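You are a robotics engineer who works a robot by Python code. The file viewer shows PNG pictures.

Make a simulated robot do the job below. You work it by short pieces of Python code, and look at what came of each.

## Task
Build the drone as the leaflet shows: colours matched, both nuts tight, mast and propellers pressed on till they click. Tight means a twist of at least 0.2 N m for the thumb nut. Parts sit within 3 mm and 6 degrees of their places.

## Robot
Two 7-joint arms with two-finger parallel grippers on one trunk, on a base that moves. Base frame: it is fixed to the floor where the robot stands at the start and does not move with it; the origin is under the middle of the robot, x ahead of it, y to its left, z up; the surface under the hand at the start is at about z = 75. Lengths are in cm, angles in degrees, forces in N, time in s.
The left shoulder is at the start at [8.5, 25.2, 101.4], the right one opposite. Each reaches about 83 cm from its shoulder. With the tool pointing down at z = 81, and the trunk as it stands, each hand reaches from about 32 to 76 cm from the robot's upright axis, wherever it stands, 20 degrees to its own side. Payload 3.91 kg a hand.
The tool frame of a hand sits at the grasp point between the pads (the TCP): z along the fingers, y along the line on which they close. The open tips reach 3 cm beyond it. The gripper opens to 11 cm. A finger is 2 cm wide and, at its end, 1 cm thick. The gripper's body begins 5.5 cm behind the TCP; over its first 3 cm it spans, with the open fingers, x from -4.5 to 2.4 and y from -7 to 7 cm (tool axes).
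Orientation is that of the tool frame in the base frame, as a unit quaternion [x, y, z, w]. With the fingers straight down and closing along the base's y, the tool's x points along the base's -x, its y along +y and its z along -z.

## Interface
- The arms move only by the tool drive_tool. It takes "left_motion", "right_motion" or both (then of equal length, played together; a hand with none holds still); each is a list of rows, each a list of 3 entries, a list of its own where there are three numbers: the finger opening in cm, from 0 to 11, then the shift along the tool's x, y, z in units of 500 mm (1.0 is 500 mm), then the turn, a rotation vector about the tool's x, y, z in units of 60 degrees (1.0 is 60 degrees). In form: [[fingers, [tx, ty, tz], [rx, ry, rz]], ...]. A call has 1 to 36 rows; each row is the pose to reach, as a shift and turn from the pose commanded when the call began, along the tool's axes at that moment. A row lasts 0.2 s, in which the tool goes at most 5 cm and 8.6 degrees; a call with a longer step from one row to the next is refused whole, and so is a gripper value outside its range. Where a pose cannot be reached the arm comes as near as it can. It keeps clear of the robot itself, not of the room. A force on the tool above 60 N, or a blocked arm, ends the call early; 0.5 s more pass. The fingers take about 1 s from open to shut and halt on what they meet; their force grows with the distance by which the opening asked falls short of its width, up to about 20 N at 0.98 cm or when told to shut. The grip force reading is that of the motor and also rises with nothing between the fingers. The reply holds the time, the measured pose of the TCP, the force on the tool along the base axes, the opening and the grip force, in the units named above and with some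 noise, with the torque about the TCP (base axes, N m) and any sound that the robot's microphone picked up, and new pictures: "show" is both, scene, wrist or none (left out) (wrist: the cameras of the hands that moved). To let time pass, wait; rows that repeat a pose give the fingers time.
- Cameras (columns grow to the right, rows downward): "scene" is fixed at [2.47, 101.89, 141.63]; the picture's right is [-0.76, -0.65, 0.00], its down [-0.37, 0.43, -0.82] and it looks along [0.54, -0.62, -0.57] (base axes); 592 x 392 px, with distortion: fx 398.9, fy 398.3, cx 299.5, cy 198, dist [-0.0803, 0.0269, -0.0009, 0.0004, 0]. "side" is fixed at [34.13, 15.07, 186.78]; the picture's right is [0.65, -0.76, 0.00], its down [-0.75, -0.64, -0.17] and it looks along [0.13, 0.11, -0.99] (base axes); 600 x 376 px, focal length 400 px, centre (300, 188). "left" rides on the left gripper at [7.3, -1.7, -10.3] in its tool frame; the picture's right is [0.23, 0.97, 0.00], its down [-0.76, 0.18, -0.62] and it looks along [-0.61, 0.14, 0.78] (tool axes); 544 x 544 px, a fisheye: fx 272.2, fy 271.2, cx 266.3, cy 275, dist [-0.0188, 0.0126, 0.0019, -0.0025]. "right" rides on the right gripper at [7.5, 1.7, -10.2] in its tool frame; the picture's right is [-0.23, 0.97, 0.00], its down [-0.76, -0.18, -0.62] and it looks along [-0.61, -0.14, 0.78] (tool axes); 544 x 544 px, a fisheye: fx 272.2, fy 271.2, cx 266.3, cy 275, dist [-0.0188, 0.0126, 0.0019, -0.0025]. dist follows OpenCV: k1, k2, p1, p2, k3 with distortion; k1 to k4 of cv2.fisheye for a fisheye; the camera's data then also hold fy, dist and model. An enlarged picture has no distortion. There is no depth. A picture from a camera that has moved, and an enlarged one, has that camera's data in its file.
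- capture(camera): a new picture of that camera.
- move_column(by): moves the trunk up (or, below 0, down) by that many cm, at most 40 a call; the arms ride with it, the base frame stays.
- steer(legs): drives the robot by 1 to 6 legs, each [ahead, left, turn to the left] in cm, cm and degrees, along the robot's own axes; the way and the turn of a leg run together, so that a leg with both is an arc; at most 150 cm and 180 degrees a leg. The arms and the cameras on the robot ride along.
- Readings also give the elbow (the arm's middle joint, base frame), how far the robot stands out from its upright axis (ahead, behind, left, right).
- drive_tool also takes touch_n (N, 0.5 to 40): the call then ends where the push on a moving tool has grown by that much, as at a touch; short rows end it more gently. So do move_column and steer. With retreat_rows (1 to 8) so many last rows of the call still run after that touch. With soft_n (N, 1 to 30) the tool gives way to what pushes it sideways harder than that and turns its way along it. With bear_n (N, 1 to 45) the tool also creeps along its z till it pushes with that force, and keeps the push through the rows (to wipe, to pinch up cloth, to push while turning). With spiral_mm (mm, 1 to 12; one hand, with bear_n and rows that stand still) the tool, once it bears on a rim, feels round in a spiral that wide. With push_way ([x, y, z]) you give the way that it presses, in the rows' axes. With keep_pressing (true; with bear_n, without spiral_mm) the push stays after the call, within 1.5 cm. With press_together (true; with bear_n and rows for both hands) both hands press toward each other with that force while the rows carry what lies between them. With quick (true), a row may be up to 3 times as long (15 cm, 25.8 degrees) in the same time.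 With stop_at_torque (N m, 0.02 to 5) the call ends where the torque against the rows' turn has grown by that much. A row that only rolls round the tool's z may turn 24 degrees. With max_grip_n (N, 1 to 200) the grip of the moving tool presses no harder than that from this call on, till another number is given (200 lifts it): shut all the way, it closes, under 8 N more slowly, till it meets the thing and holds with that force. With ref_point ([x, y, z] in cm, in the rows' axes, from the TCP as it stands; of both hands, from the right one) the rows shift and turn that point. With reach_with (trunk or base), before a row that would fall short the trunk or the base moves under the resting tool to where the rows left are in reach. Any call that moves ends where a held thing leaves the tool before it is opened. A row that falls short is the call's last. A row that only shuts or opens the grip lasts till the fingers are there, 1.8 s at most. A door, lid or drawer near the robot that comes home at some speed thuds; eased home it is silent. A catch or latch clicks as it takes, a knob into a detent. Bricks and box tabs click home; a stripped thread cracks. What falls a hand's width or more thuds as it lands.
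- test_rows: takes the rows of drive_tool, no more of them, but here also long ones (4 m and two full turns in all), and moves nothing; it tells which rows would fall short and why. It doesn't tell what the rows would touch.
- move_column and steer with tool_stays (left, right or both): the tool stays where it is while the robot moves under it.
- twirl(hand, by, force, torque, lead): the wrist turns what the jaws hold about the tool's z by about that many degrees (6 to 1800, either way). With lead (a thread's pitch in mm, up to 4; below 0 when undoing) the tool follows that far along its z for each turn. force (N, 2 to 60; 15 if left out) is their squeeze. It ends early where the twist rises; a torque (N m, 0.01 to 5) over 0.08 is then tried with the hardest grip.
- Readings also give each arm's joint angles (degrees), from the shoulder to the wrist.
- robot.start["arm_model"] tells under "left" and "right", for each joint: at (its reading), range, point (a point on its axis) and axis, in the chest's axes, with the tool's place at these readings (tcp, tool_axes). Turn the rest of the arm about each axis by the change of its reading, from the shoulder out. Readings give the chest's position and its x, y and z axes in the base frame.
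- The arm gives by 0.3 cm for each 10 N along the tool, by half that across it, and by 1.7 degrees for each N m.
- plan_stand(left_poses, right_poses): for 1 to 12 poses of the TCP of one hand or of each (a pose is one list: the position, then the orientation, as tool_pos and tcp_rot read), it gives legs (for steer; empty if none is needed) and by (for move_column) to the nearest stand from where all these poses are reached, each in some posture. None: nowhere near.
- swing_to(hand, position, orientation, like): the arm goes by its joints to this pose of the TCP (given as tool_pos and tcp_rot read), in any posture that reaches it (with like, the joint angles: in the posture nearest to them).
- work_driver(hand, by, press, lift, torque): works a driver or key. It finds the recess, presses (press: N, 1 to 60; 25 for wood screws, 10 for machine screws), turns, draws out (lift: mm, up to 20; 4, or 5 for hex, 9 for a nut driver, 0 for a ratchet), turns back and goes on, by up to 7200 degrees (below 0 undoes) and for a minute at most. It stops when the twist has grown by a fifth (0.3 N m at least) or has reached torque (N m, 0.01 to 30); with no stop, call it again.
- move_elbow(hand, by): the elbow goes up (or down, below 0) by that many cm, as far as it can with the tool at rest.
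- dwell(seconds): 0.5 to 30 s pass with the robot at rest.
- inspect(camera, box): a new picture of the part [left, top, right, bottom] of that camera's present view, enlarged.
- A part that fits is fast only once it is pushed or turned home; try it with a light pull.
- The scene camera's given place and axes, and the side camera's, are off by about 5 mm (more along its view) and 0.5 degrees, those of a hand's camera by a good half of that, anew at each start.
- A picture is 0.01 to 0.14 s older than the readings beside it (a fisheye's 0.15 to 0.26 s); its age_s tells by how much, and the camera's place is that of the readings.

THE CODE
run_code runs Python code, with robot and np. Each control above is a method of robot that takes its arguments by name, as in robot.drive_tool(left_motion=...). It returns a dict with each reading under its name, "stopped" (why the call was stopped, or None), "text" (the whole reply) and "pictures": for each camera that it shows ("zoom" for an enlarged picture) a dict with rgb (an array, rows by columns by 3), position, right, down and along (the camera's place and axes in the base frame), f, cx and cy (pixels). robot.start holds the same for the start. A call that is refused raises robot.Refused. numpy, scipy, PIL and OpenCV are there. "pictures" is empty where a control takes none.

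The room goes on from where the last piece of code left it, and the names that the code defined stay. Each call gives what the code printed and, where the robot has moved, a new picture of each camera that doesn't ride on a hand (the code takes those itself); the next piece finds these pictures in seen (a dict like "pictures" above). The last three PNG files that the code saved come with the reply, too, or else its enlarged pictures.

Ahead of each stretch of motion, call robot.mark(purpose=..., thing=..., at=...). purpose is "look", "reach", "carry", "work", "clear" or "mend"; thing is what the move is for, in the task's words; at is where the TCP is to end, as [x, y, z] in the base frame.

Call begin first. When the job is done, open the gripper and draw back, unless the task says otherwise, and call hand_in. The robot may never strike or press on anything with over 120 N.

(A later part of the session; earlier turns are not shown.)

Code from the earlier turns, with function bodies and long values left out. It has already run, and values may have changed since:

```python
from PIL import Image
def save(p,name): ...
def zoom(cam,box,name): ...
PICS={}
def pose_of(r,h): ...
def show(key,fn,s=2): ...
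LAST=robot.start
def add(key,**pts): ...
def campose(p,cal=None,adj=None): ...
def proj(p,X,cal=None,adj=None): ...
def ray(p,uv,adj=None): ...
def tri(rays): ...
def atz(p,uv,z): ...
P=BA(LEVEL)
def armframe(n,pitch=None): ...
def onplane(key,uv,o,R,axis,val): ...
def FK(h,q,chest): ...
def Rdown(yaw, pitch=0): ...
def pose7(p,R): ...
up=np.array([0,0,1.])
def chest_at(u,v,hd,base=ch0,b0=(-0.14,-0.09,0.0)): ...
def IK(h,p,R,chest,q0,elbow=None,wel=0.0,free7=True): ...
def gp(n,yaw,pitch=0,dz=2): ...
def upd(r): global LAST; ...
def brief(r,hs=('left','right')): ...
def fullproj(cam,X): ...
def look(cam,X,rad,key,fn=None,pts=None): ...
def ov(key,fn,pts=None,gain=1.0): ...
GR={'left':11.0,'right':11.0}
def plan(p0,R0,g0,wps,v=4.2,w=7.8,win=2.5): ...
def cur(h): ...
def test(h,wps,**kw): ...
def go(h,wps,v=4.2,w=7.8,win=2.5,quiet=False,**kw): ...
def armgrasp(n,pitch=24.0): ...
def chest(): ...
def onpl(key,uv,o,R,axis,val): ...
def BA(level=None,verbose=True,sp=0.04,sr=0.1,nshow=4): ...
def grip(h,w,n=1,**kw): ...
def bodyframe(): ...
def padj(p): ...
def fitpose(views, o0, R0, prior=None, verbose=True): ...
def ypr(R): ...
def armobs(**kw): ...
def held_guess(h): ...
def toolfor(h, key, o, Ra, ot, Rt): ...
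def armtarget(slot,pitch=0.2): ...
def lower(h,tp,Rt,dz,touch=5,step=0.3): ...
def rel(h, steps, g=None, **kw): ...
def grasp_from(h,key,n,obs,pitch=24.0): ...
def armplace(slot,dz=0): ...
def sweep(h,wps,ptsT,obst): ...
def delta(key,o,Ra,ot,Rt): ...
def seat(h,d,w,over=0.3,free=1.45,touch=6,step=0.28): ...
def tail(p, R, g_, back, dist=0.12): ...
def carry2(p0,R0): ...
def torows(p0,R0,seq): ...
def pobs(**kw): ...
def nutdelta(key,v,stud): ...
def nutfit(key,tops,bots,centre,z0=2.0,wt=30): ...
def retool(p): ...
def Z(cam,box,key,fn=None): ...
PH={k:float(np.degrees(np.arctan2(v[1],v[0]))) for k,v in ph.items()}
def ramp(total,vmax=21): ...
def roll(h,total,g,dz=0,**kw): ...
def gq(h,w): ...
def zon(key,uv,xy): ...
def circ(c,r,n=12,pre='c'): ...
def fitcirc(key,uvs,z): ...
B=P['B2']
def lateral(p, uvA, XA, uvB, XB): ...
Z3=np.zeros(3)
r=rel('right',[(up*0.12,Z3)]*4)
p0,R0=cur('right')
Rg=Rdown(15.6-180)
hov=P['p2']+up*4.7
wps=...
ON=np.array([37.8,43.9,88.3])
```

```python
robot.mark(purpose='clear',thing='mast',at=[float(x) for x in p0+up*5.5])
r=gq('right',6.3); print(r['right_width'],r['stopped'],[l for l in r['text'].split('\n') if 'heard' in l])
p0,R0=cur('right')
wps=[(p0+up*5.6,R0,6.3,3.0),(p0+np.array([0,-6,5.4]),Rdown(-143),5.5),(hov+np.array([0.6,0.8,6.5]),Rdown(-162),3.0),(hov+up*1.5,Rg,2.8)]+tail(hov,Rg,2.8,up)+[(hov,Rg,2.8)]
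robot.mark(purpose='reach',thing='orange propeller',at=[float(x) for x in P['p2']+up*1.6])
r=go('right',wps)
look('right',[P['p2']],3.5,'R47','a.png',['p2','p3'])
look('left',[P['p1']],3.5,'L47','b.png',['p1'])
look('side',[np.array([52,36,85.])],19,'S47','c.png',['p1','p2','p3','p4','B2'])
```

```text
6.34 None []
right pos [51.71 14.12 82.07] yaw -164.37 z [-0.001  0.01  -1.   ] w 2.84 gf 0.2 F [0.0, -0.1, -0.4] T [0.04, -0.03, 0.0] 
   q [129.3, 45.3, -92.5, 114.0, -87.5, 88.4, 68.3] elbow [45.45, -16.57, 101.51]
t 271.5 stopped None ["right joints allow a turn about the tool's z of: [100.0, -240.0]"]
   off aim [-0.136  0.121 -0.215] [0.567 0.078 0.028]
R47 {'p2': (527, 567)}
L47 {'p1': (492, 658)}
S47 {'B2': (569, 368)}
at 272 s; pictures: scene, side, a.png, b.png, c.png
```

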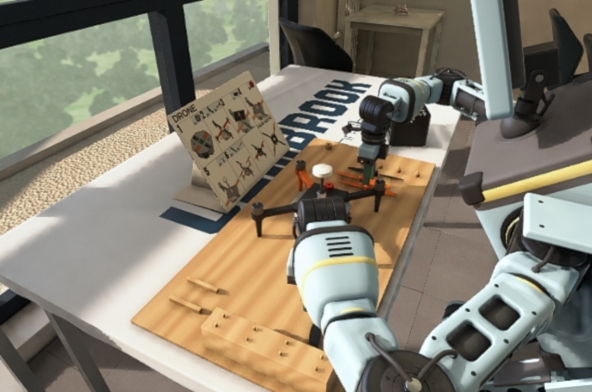

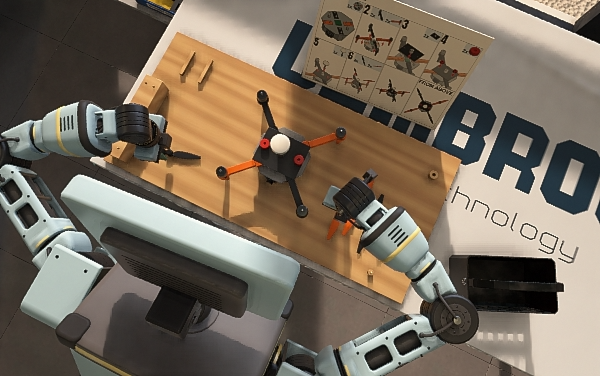

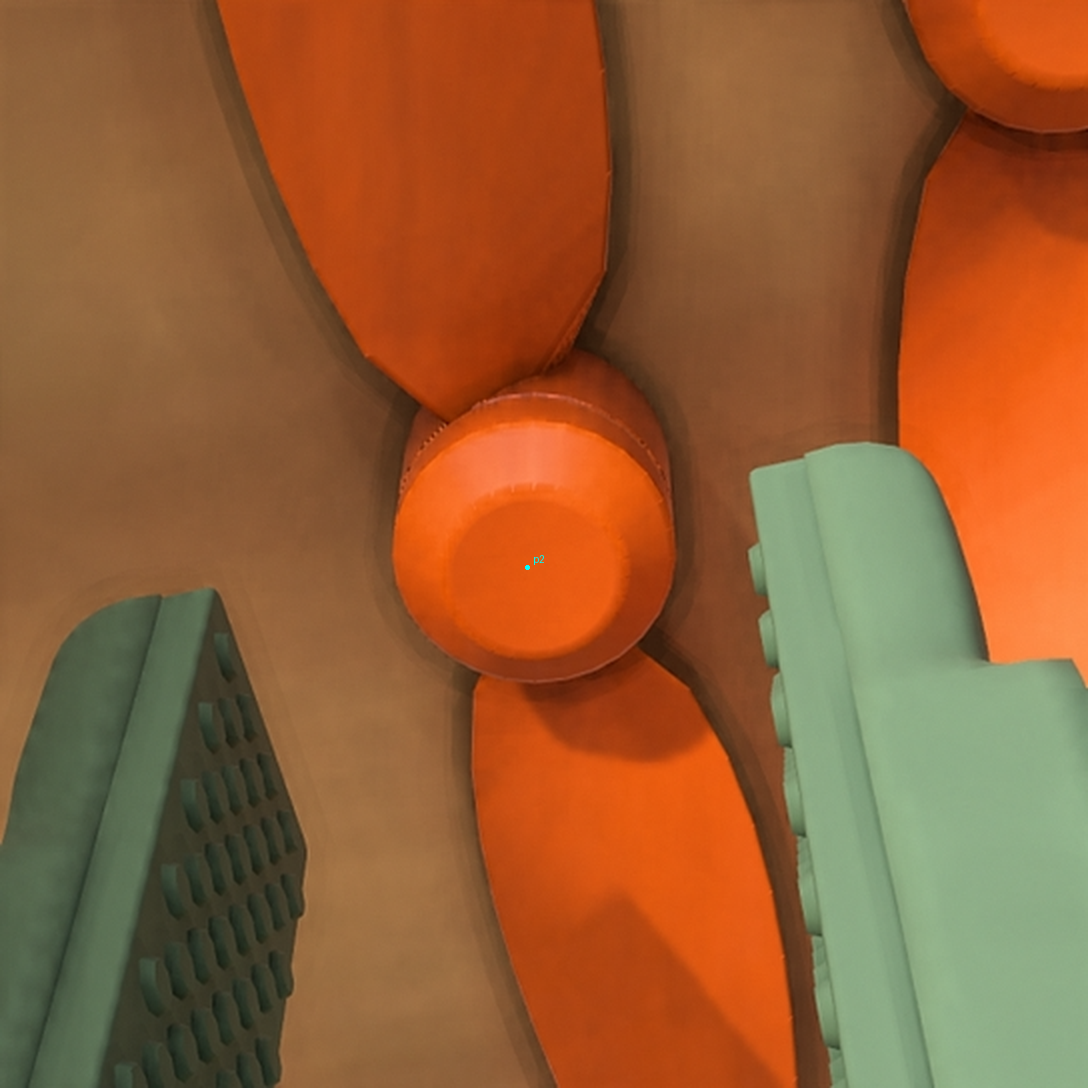

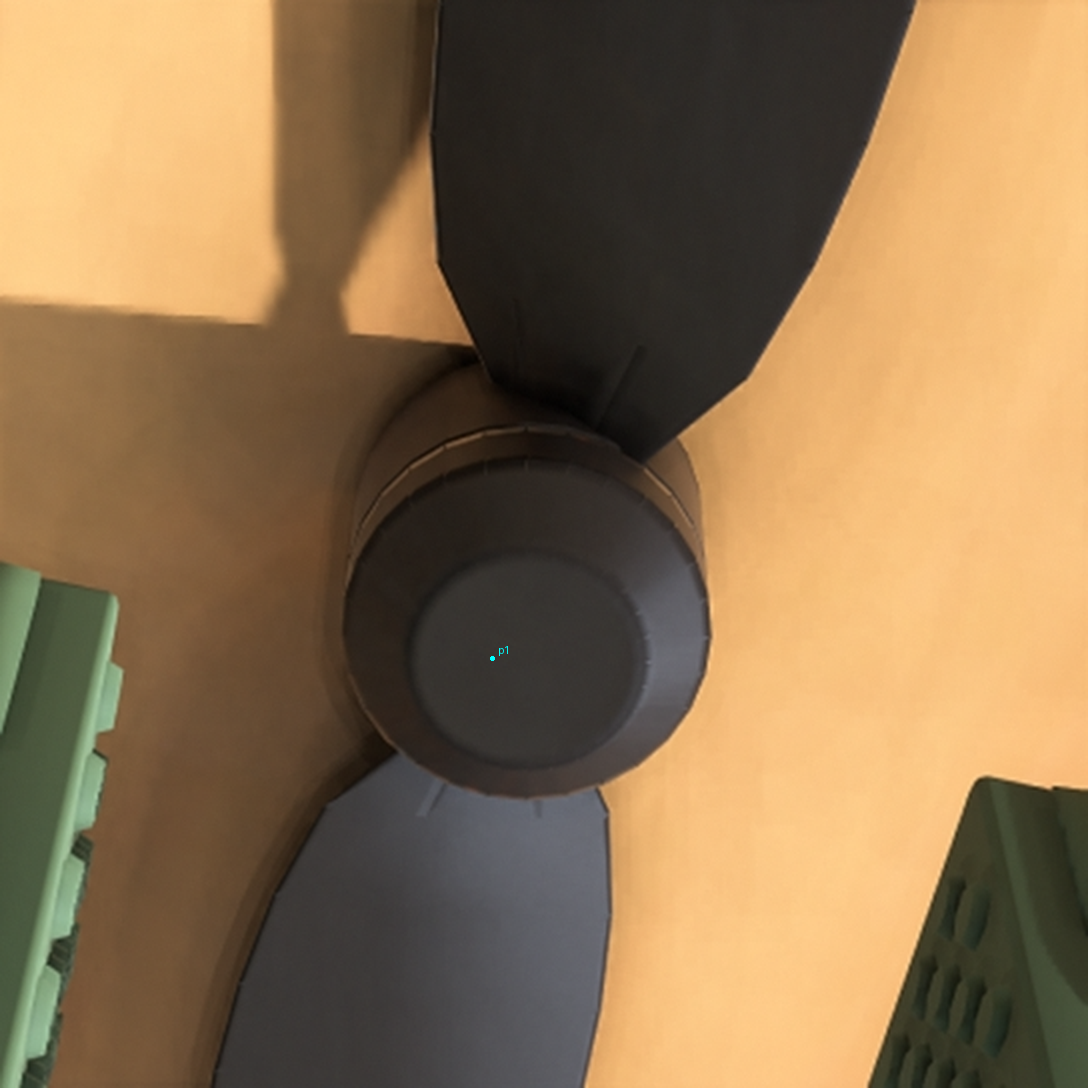

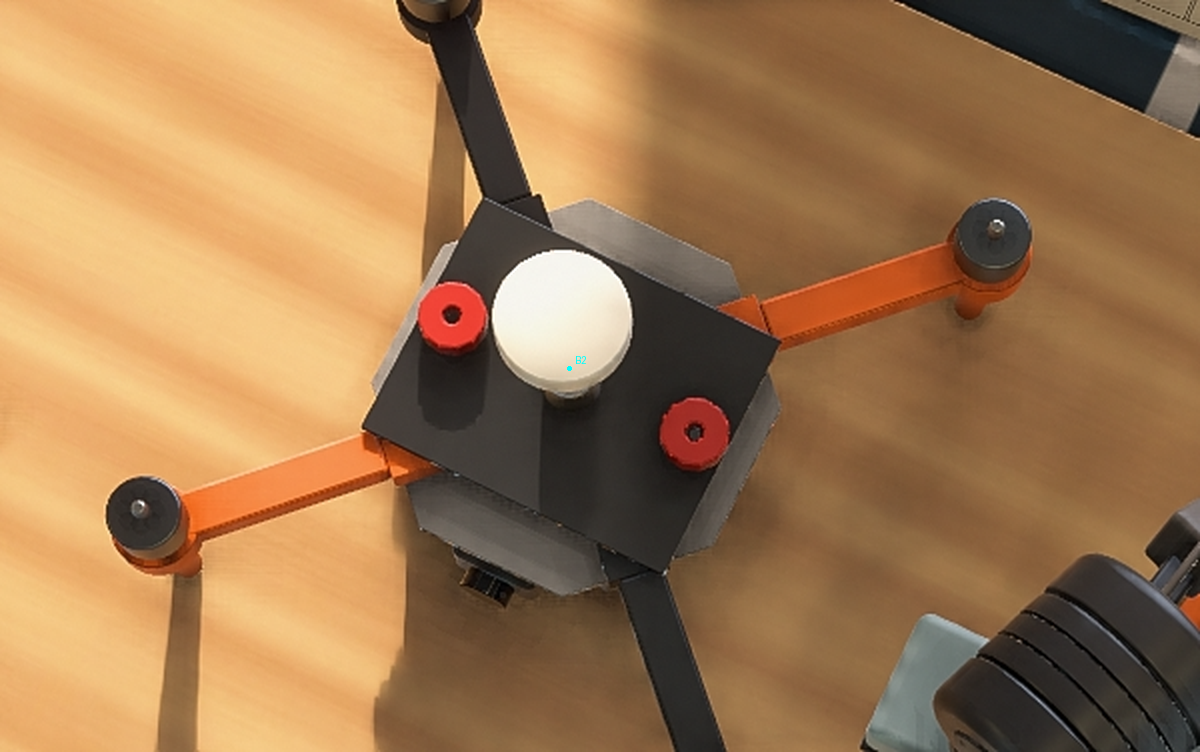

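```python
SH={'BF':np.array([60.3,50.1,86.3]),'OF':np.array([66.5,27.5,86.3]),'BN':np.array([43.9,21.4,86.3]),'ON':np.array([37.8,43.9,86.3])}
def tile(keys,fn,pts=None):
    ims=[]
    for k in keys:
        ov(k,'t.png',pts); ims.append(Image.open('t.png').copy())
    W=max(i.width for i in ims);H=max(i.height for i in ims)
    out=Image.new('RGB',(W,H))
    for i,im in enumerate(ims): out.paste(im.resize((W//2,H//2),Image.LANCZOS),((i%2)*W//2,(i//2)*H//2))
    out.save(fn); print(W,H)
for n,X in SH.items():
    look('side',[X-up],2.6,'S47'+n); look('scene',[X-up],2.6,'C47'+n)
tile(['S47'+n for n in SH],'a.png',SH); tile(['C47'+n for n in SH],'b.png',SH)
import os; os.remove('t.png')
```

```text
S47BF {'BF': (483, 342)}
S47OF {'OF': (510, 366)}
S47BN {'BN': (483, 375)}
S47ON {'ON': (466, 365)}
1200 752
C47BF {'BF': (564, 197)}
C47OF {'OF': (586, 234)}
C47BN {'BN': (590, 234)}
C47ON {'ON': (556, 199)}
1184 786
at 272 s; pictures: a.png, b.png
```

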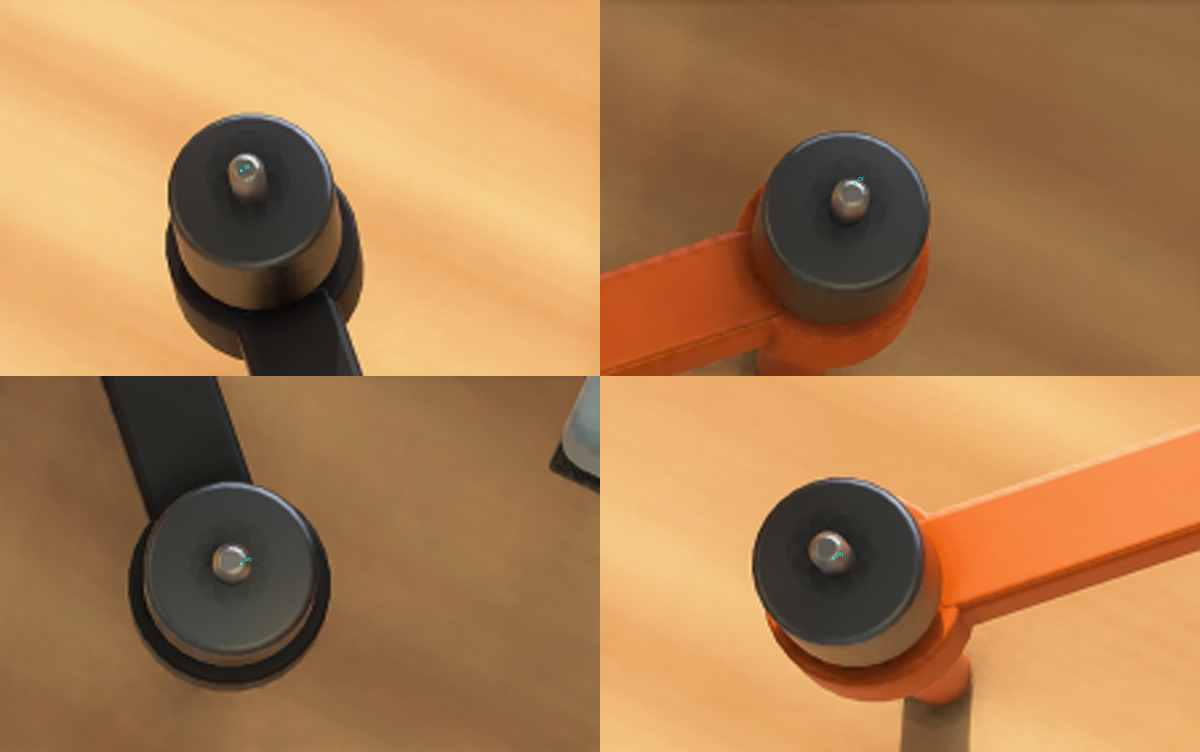

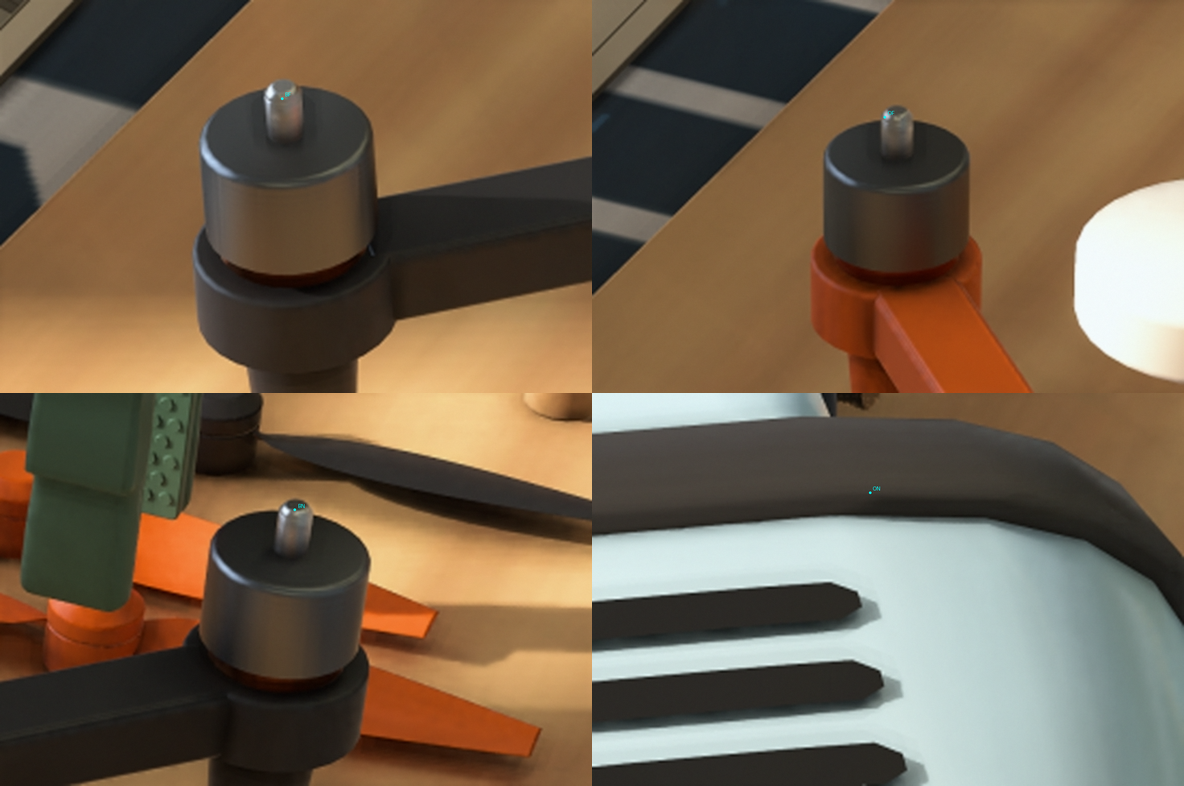

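```python
sS={'BF':(490,332),'OF':(502,388),'BN':(462,370),'ON':(456,342)}; mS={'BF':(500,380),'OF':(492,422),'BN':(462,384),'ON':(474,370)}
sC={'BF':(564,174),'OF':(610,222),'BN':(590,222)}; mC={'BF':(574,274),'OF':(609,312),'BN':(582,318)}
for n in sC:
    print(n,tri([ray(PICS['S47'+n],sS[n]),ray(PICS['C47'+n],sC[n])]),tri([ray(PICS['S47'+n],mS[n]),ray(PICS['C47'+n],mC[n])]))
print(atz(PICS['S47ON'],sS['ON'],86.42),atz(PICS['S47ON'],mS['ON'],85.5))
# hubs
for z in (77.2,77.3): print('p2',z,fitcirc('R47',[(392,552),(675,552),(534,421),(534,683),(434,460),(634,460),(434,645),(634,645)],z))
print('p2 top',fitcirc('R47',[(446,572),(628,570),(536,487),(536,660)],77.58),PICS['R47']['tool'][0])
for z in (77.2,77.3): print('p1',z,fitcirc('L47',[(343,628),(711,630),(527,458),(527,798),(397,508),(657,508),(397,748),(657,750)],z))
print('p1 top',fitcirc('L47',[(409,658),(649,660),(529,548),(529,770)],77.58),PICS['L47']['tool'][0])
look('left',[P['p1']],9.5,'L47w','a.png',['p1'])
look('right',[P['p2']],9.5,'R47w','b.png',['p2','p3','p4'])
```

```text
BF [60.352 50.044 86.475] [60.336 50.036 85.499]
OF [66.267 27.411 86.477] [66.291 27.403 85.497]
BN [43.821 21.543 86.516] [43.805 21.524 85.532]
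[37.88  44.055 86.42 ] [37.836 44.055 85.5  ]
p2 77.2 (array([51.734, 13.958]), np.float64(0.9539581979631162), array([ 0.003, -0.   ,  0.002, -0.002, -0.006,  0.003,  0.003, -0.001]))
p2 77.3 (array([51.782, 13.959]), np.float64(0.9475420684394058), array([ 0.003, -0.   ,  0.002, -0.002, -0.006,  0.003,  0.003, -0.001]))
p2 top (array([51.784, 13.932]), np.float64(0.6115857968602721), array([-0.009, -0.009,  0.01 ,  0.009])) [51.774 13.983 82.017]
p1 77.2 (array([32.738, 61.204]), np.float64(0.9599394270912703), array([ 0.   , -0.002,  0.002, -0.001, -0.001, -0.   , -0.   ,  0.003]))
p1 77.3 (array([32.704, 61.239]), np.float64(0.954090539967703), array([ 0.   , -0.002,  0.002, -0.001, -0.001, -0.   , -0.   ,  0.003]))
p1 top (array([32.724, 61.234]), np.float64(0.6169951674411056), array([-0.003, -0.003,  0.003,  0.002])) [32.472 61.328 83.27 ]
L47w {'p1': (524, 588)}
R47w {'p2': (541, 692), 'p3': (705, 518), 'p4': (949, 600)}
at 272 s; pictures: a.png, b.png
```

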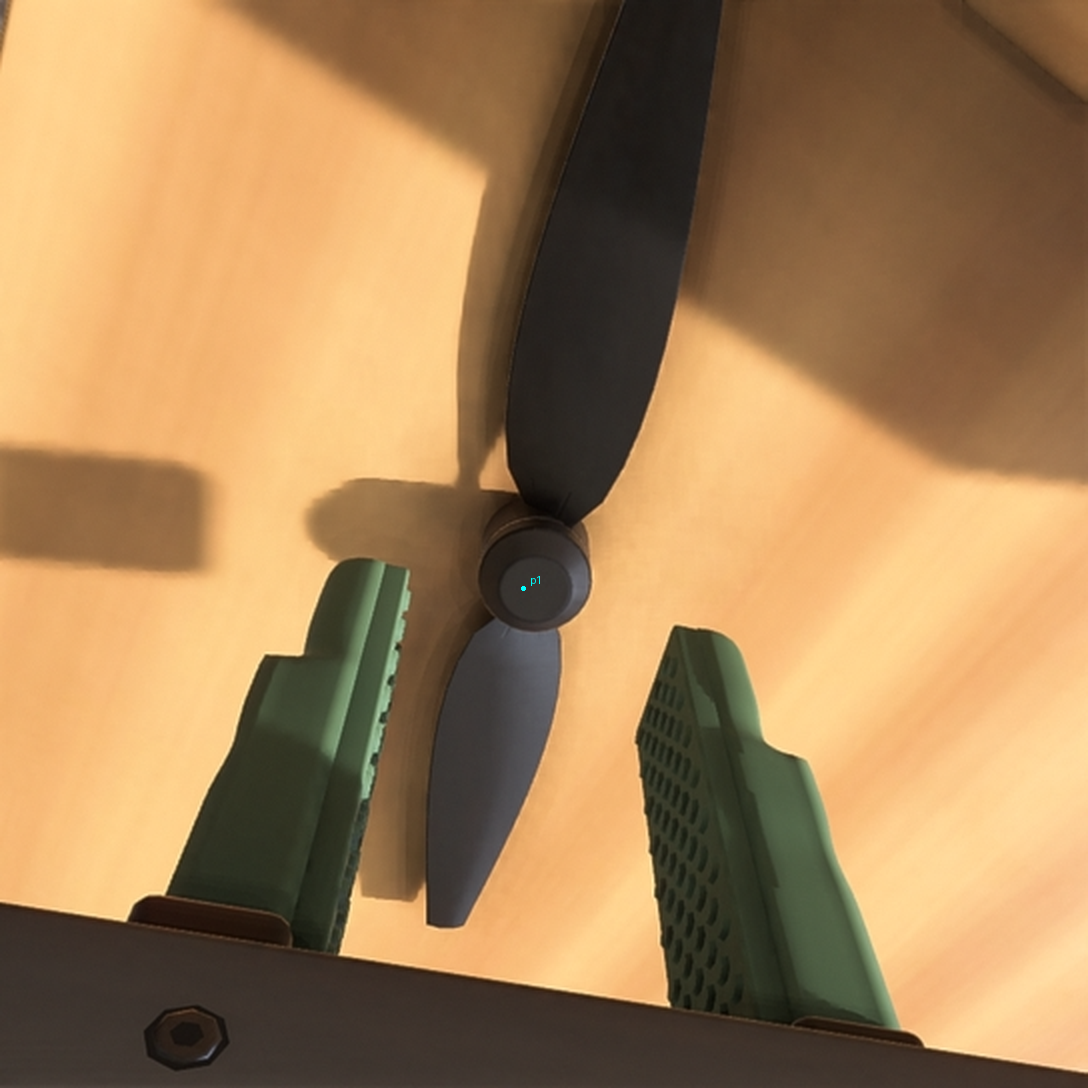

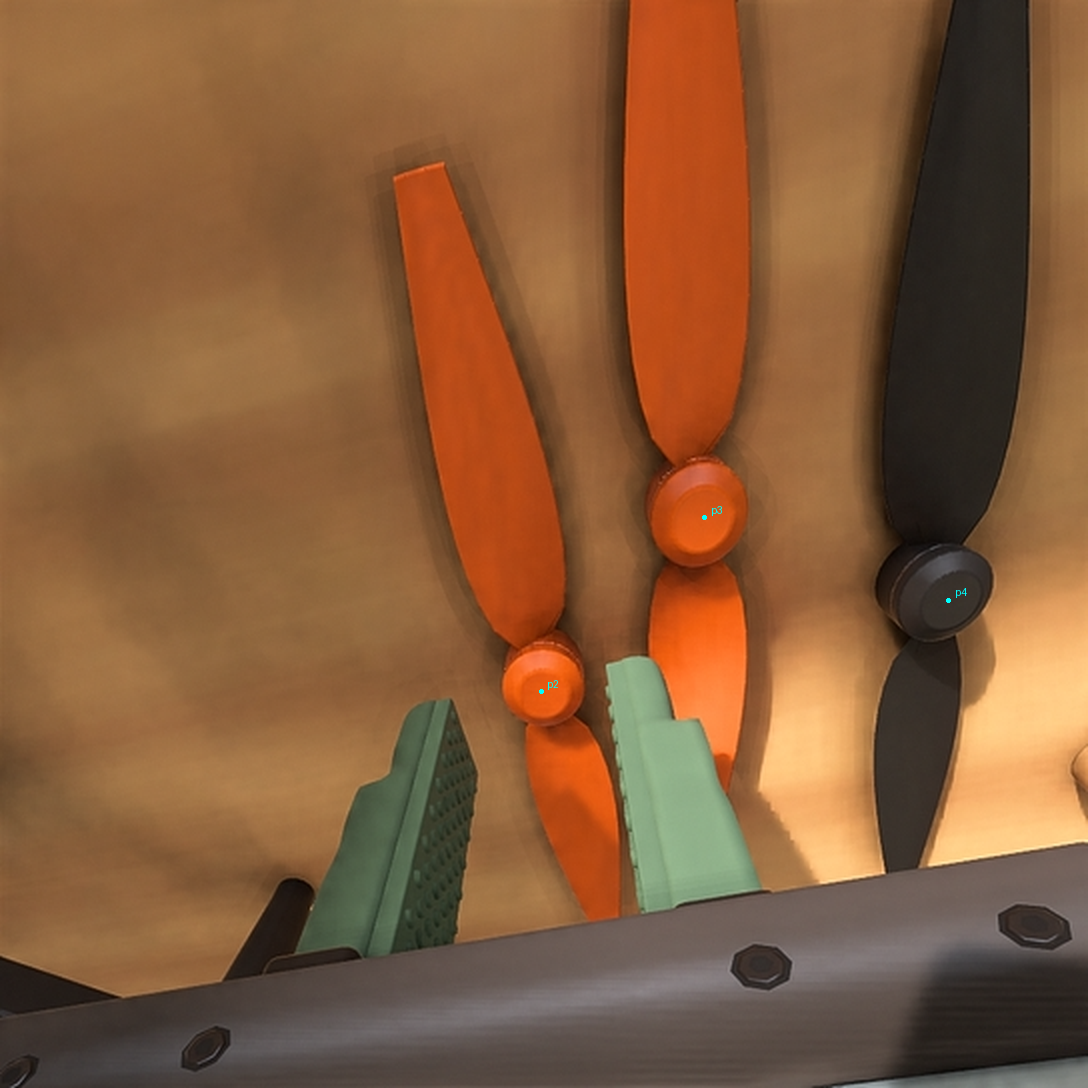

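```python
SH={'BF':np.array([60.345,50.04,86.48]),'OF':np.array([66.28,27.41,86.48]),'BN':np.array([43.81,21.53,86.48]),'ON':np.array([37.86,44.05,86.48])}
pL,RL=cur('left'); print(pL,RL[:,2],PICS['L47']['tool'][0],PICS['L47w']['tool'][0])
d=np.array([32.72,61.235,79.2])-PICS['L47']['tool'][0]; d[2]=79.2-83.26; print(d)
robot.mark(purpose='reach',thing='black propeller',at=[32.7,61.1,79.2])
dxy=np.array([d[0],d[1],0])
r=rel('left',[(dxy*0.6+up*d[2]*0.2,Z3,3.6),(dxy+up*d[2]*0.55,Z3,3.3),(dxy+up*d[2]*0.87,Z3,3.0),(d,Z3,2.8),(d,Z3,2.8)])
look('left',[P['p1']-up*0.8],2.2,'L48','a.png',['p1'])
```

```text
[32.41 61.03 83.18] [-0.002 -0.003 -1.   ] [32.472 61.328 83.27 ] [32.472 61.328 83.27 ]
[ 0.248 -0.093 -4.06 ]
left pos [32.75 61.15 79.28] yaw -58.15 z [-0.002 -0.003 -1.   ] w 2.81 gf 0.0 F [0.4, 0.0, -0.6] T [0.0, -0.02, -0.01] 
   q [120.3, 69.8, -87.2, 126.5, 87.4, -89.3, -16.9] elbow [7.65, 79.21, 98.73]
t 273.1 stopped None ["left joints allow a turn about the tool's z of: [150.0, -190.0]"]
   moved [ 0.34  0.12 -3.9 ]
L48 {'p1': (569, 768)}
at 273 s; pictures: scene, side, a.png
```

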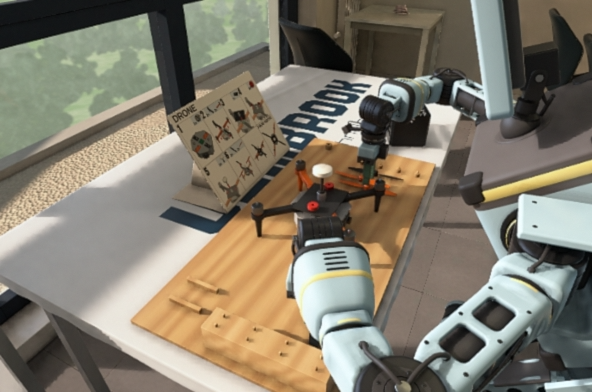

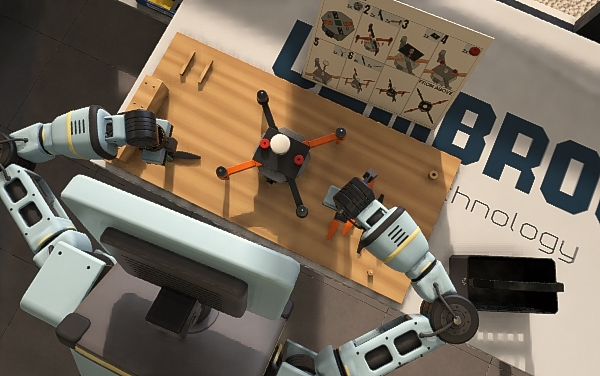

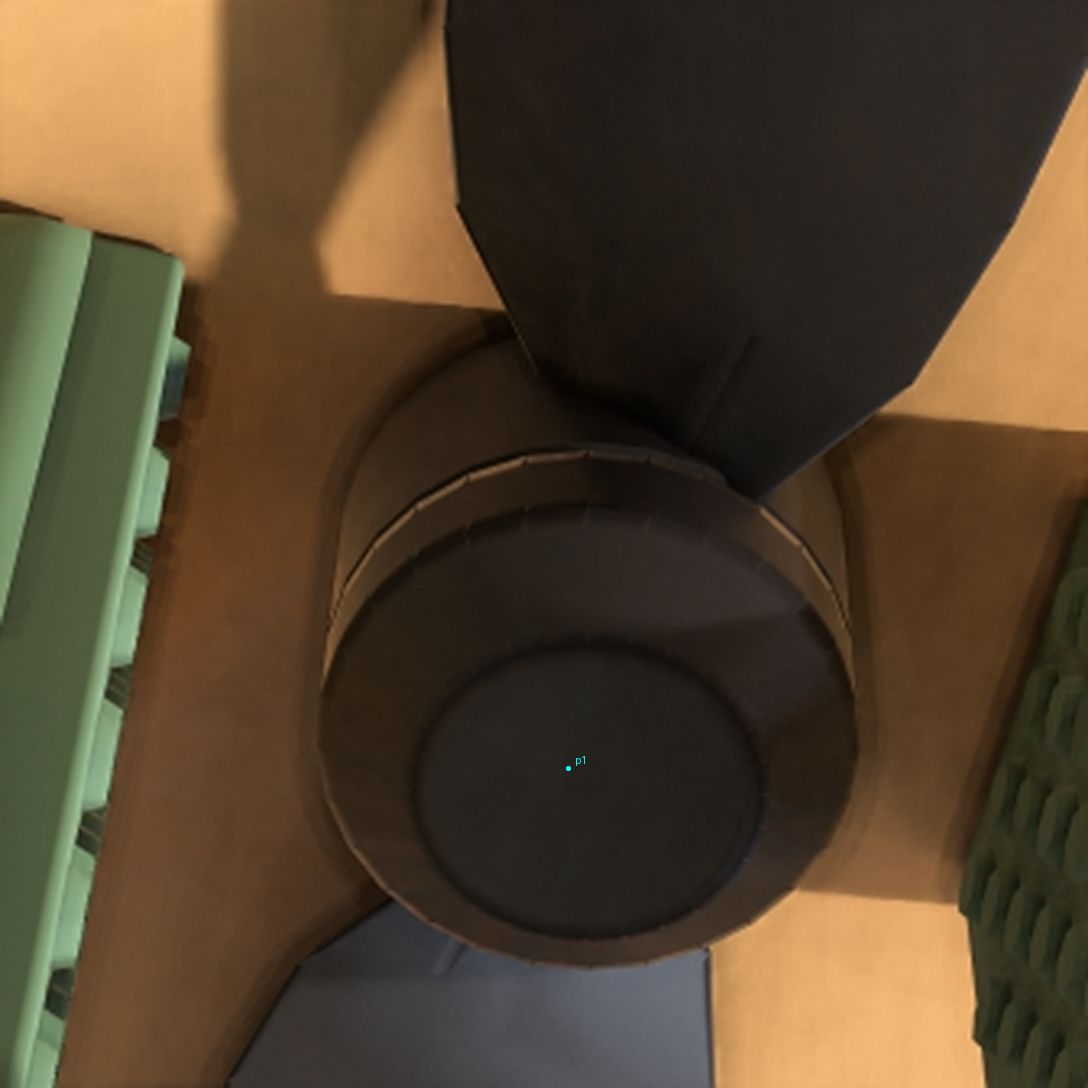

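```python
r=grip('left',0.0)
look('left',[P['p1']-up*0.8],2.2,'L49','a.png',['p1'])
look('left',[P['p1']-up*0.8],9.5,'L49w','b.png',['p1'])
p0,R0=cur('left'); Rb=Rdown(-119.6); tgt=SH['BF']+up*(3.3+1.1)
wps=[(p0+up*2.0,R0,0.,2.0),(p0+np.array([1.0,-1.5,9.5]),Rdown(-60),0.),(p0+np.array([5,-3.0,13]),Rdown(-70),0.),(tgt+np.array([-3,1.2,1.8]),Rdown(-115),0.),(tgt+up*0.8,Rb,0.,2.5)]+tail(tgt,Rb,0.,up)+[(tgt,Rb,0.)]
print(test('left',wps)['text']); print(np.round([s[0] for s in plan(p0,R0,0.,wps)],2))
```

```text
left pos [32.75 61.15 79.28] yaw -58.15 z [-0.002 -0.003 -1.   ] w 1.8 gf 20.8 F [0.6, 0.5, 0.0] T [0.02, -0.02, 0.0] 
   q [120.3, 69.8, -87.2, 126.5, 87.3, -89.3, -16.9] elbow [7.65, 79.21, 98.73]
t 273.7 stopped None ["left joints allow a turn about the tool's z of: [150.0, -190.0]"]
L49 {'p1': (566, 767)}
L49w {'p1': (554, 524)}
16 rows: every row is in reach
every row is in reach
[[32.75 61.15 79.65]
 [32.85 61.01 81.15]
 [33.15 60.56 84.08]
 [34.15 59.77 87.56]
 [36.15 58.79 90.42]
 [39.15 57.66 91.93]
 [42.36 56.52 92.37]
 [45.62 55.37 92.44]
 [48.89 54.22 92.51]
 [52.21 53.05 92.58]
 [55.36 51.93 92.56]
 [58.04 50.94 92.23]
 [59.67 50.31 91.58]
 [60.32 50.05 91.05]
 [60.34 50.04 90.89]
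 [60.34 50.04 90.88]]
at 274 s; pictures: scene, side, a.png, b.png
```

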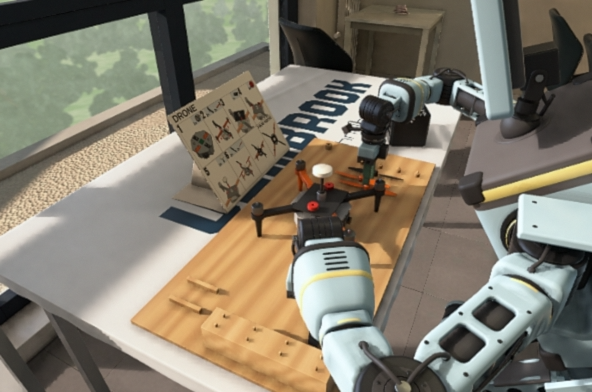

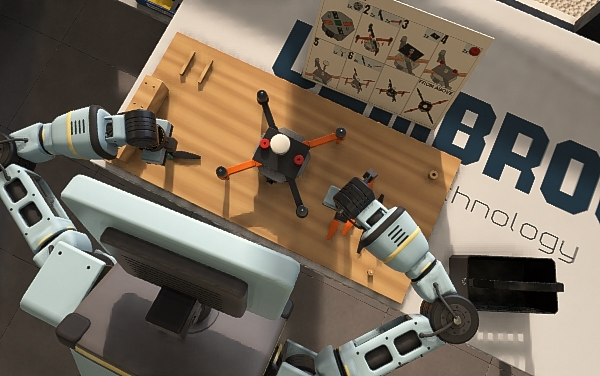

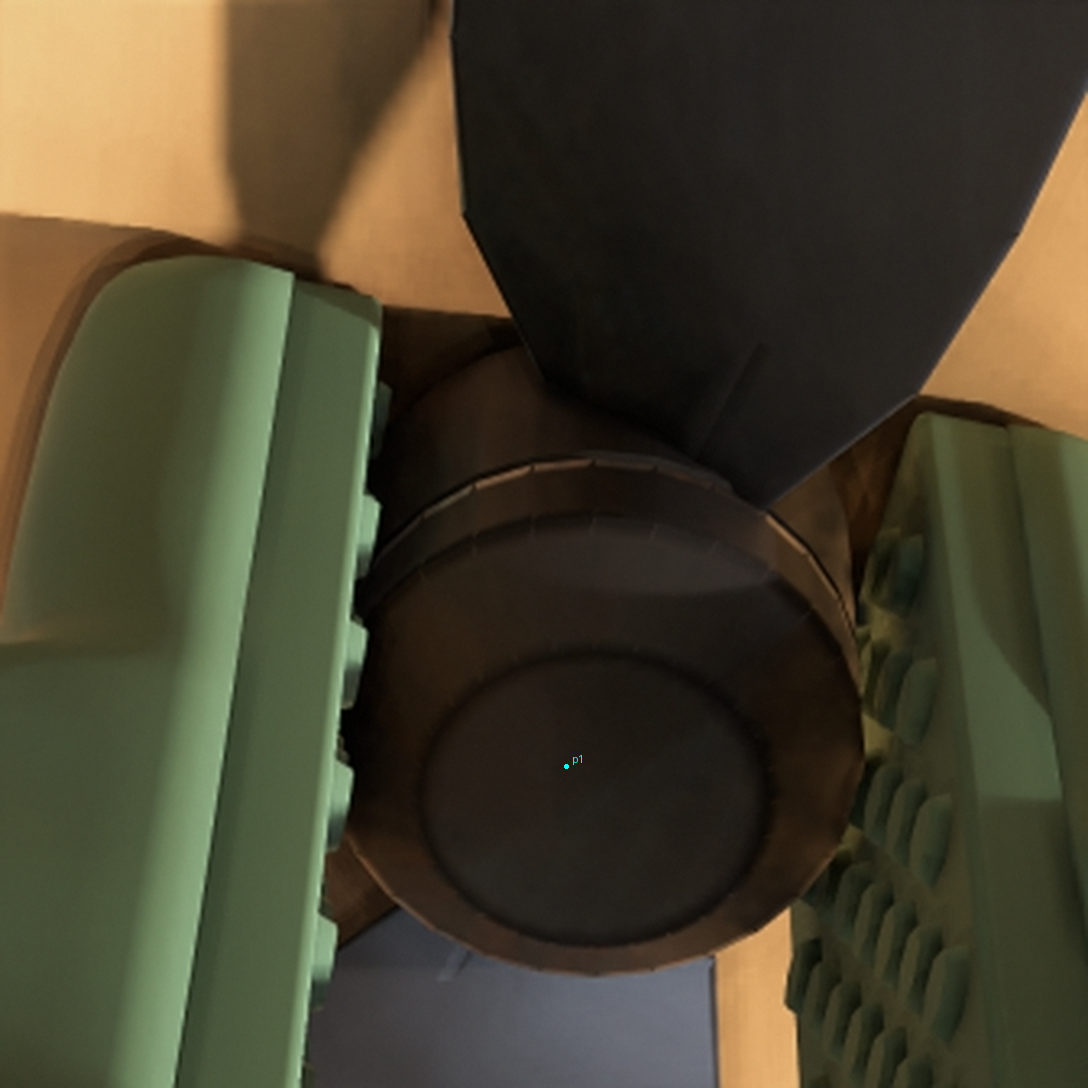

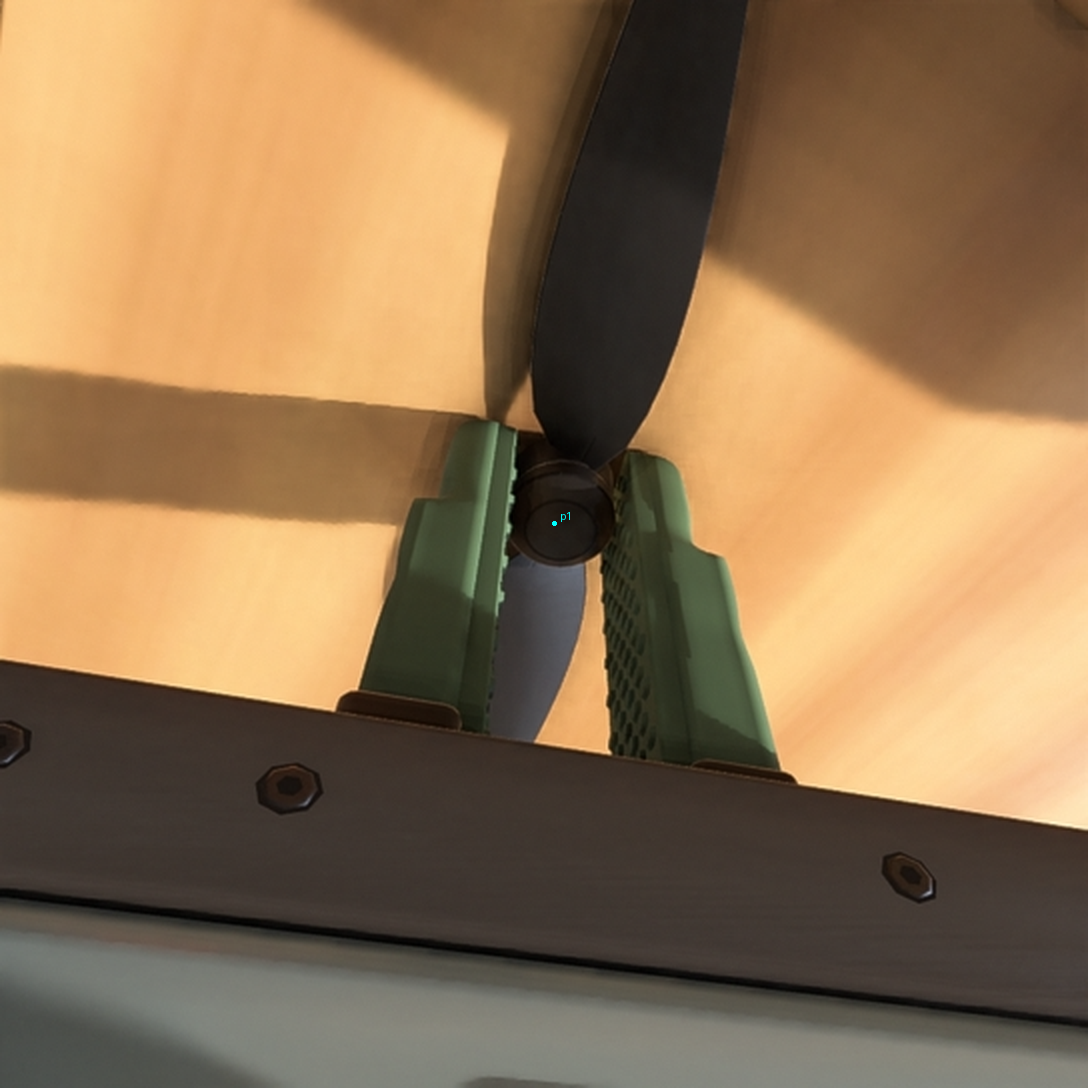

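```python
def intool(key,X): 
    t,R=PICS[key]['tool']; return R.T@(np.array(X)-t)
c,rr,res=fitcirc('L49',[(419,795),(773,798),(595,647),(595,947)],77.58); print(c,rr,res,intool('L49',[*c,77.58]))
c,rr,res=fitcirc('L49',[(864,750),(595,513),(595,976),(440,548),(760,555),(420,922),(780,918)],77.25); print(c,rr,res,intool('L49',[*c,77.25]))
robot.mark(purpose='carry',thing='black propeller',at=[float(x) for x in SH['BF']+up*2.3])
r=go('left',wps)
X=SH['BF']
look('left',[X+up*1.5,X-up*2],1.9,'L50','a.png',{'S':X})
look('scene',[X+up*2,X-up*1],2.2,'C50','b.png',{'S':X})
look('right',[X+up*2,X-up*1],2.2,'R50','c.png',{'S':X})
```

```text
[32.752 61.083] 0.620503685549442 [-0.001 -0.001  0.001  0.001] [-0.055  0.061  1.659]
[32.75  61.068] 0.9746829691657185 [-0.012 -0.011 -0.003  0.004  0.013 -0.     0.008] [-0.066  0.054  1.989]
left pos [60.36 49.74 90.62] yaw -119.90 z [-0.005  0.004 -1.   ] w 1.8 gf 20.4 F [-0.5, -0.1, 0.6] T [0.02, 0.0, -0.03] 
   q [130.9, 14.9, -82.3, 56.0, 89.1, -100.8, -93.8] elbow [31.61, 60.35, 104.26]
t 277.1 stopped None ["left joints allow a turn about the tool's z of: [70.0, -260.0]"]
   off aim [ 0.015 -0.3   -0.26 ] [ 0.239  0.272 -0.299]
L50 {'S': (548, 627)}
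C50 {'S': (564, 352)}
R50 {}
at 277 s; pictures: scene, side, a.png, b.png, c.png
```

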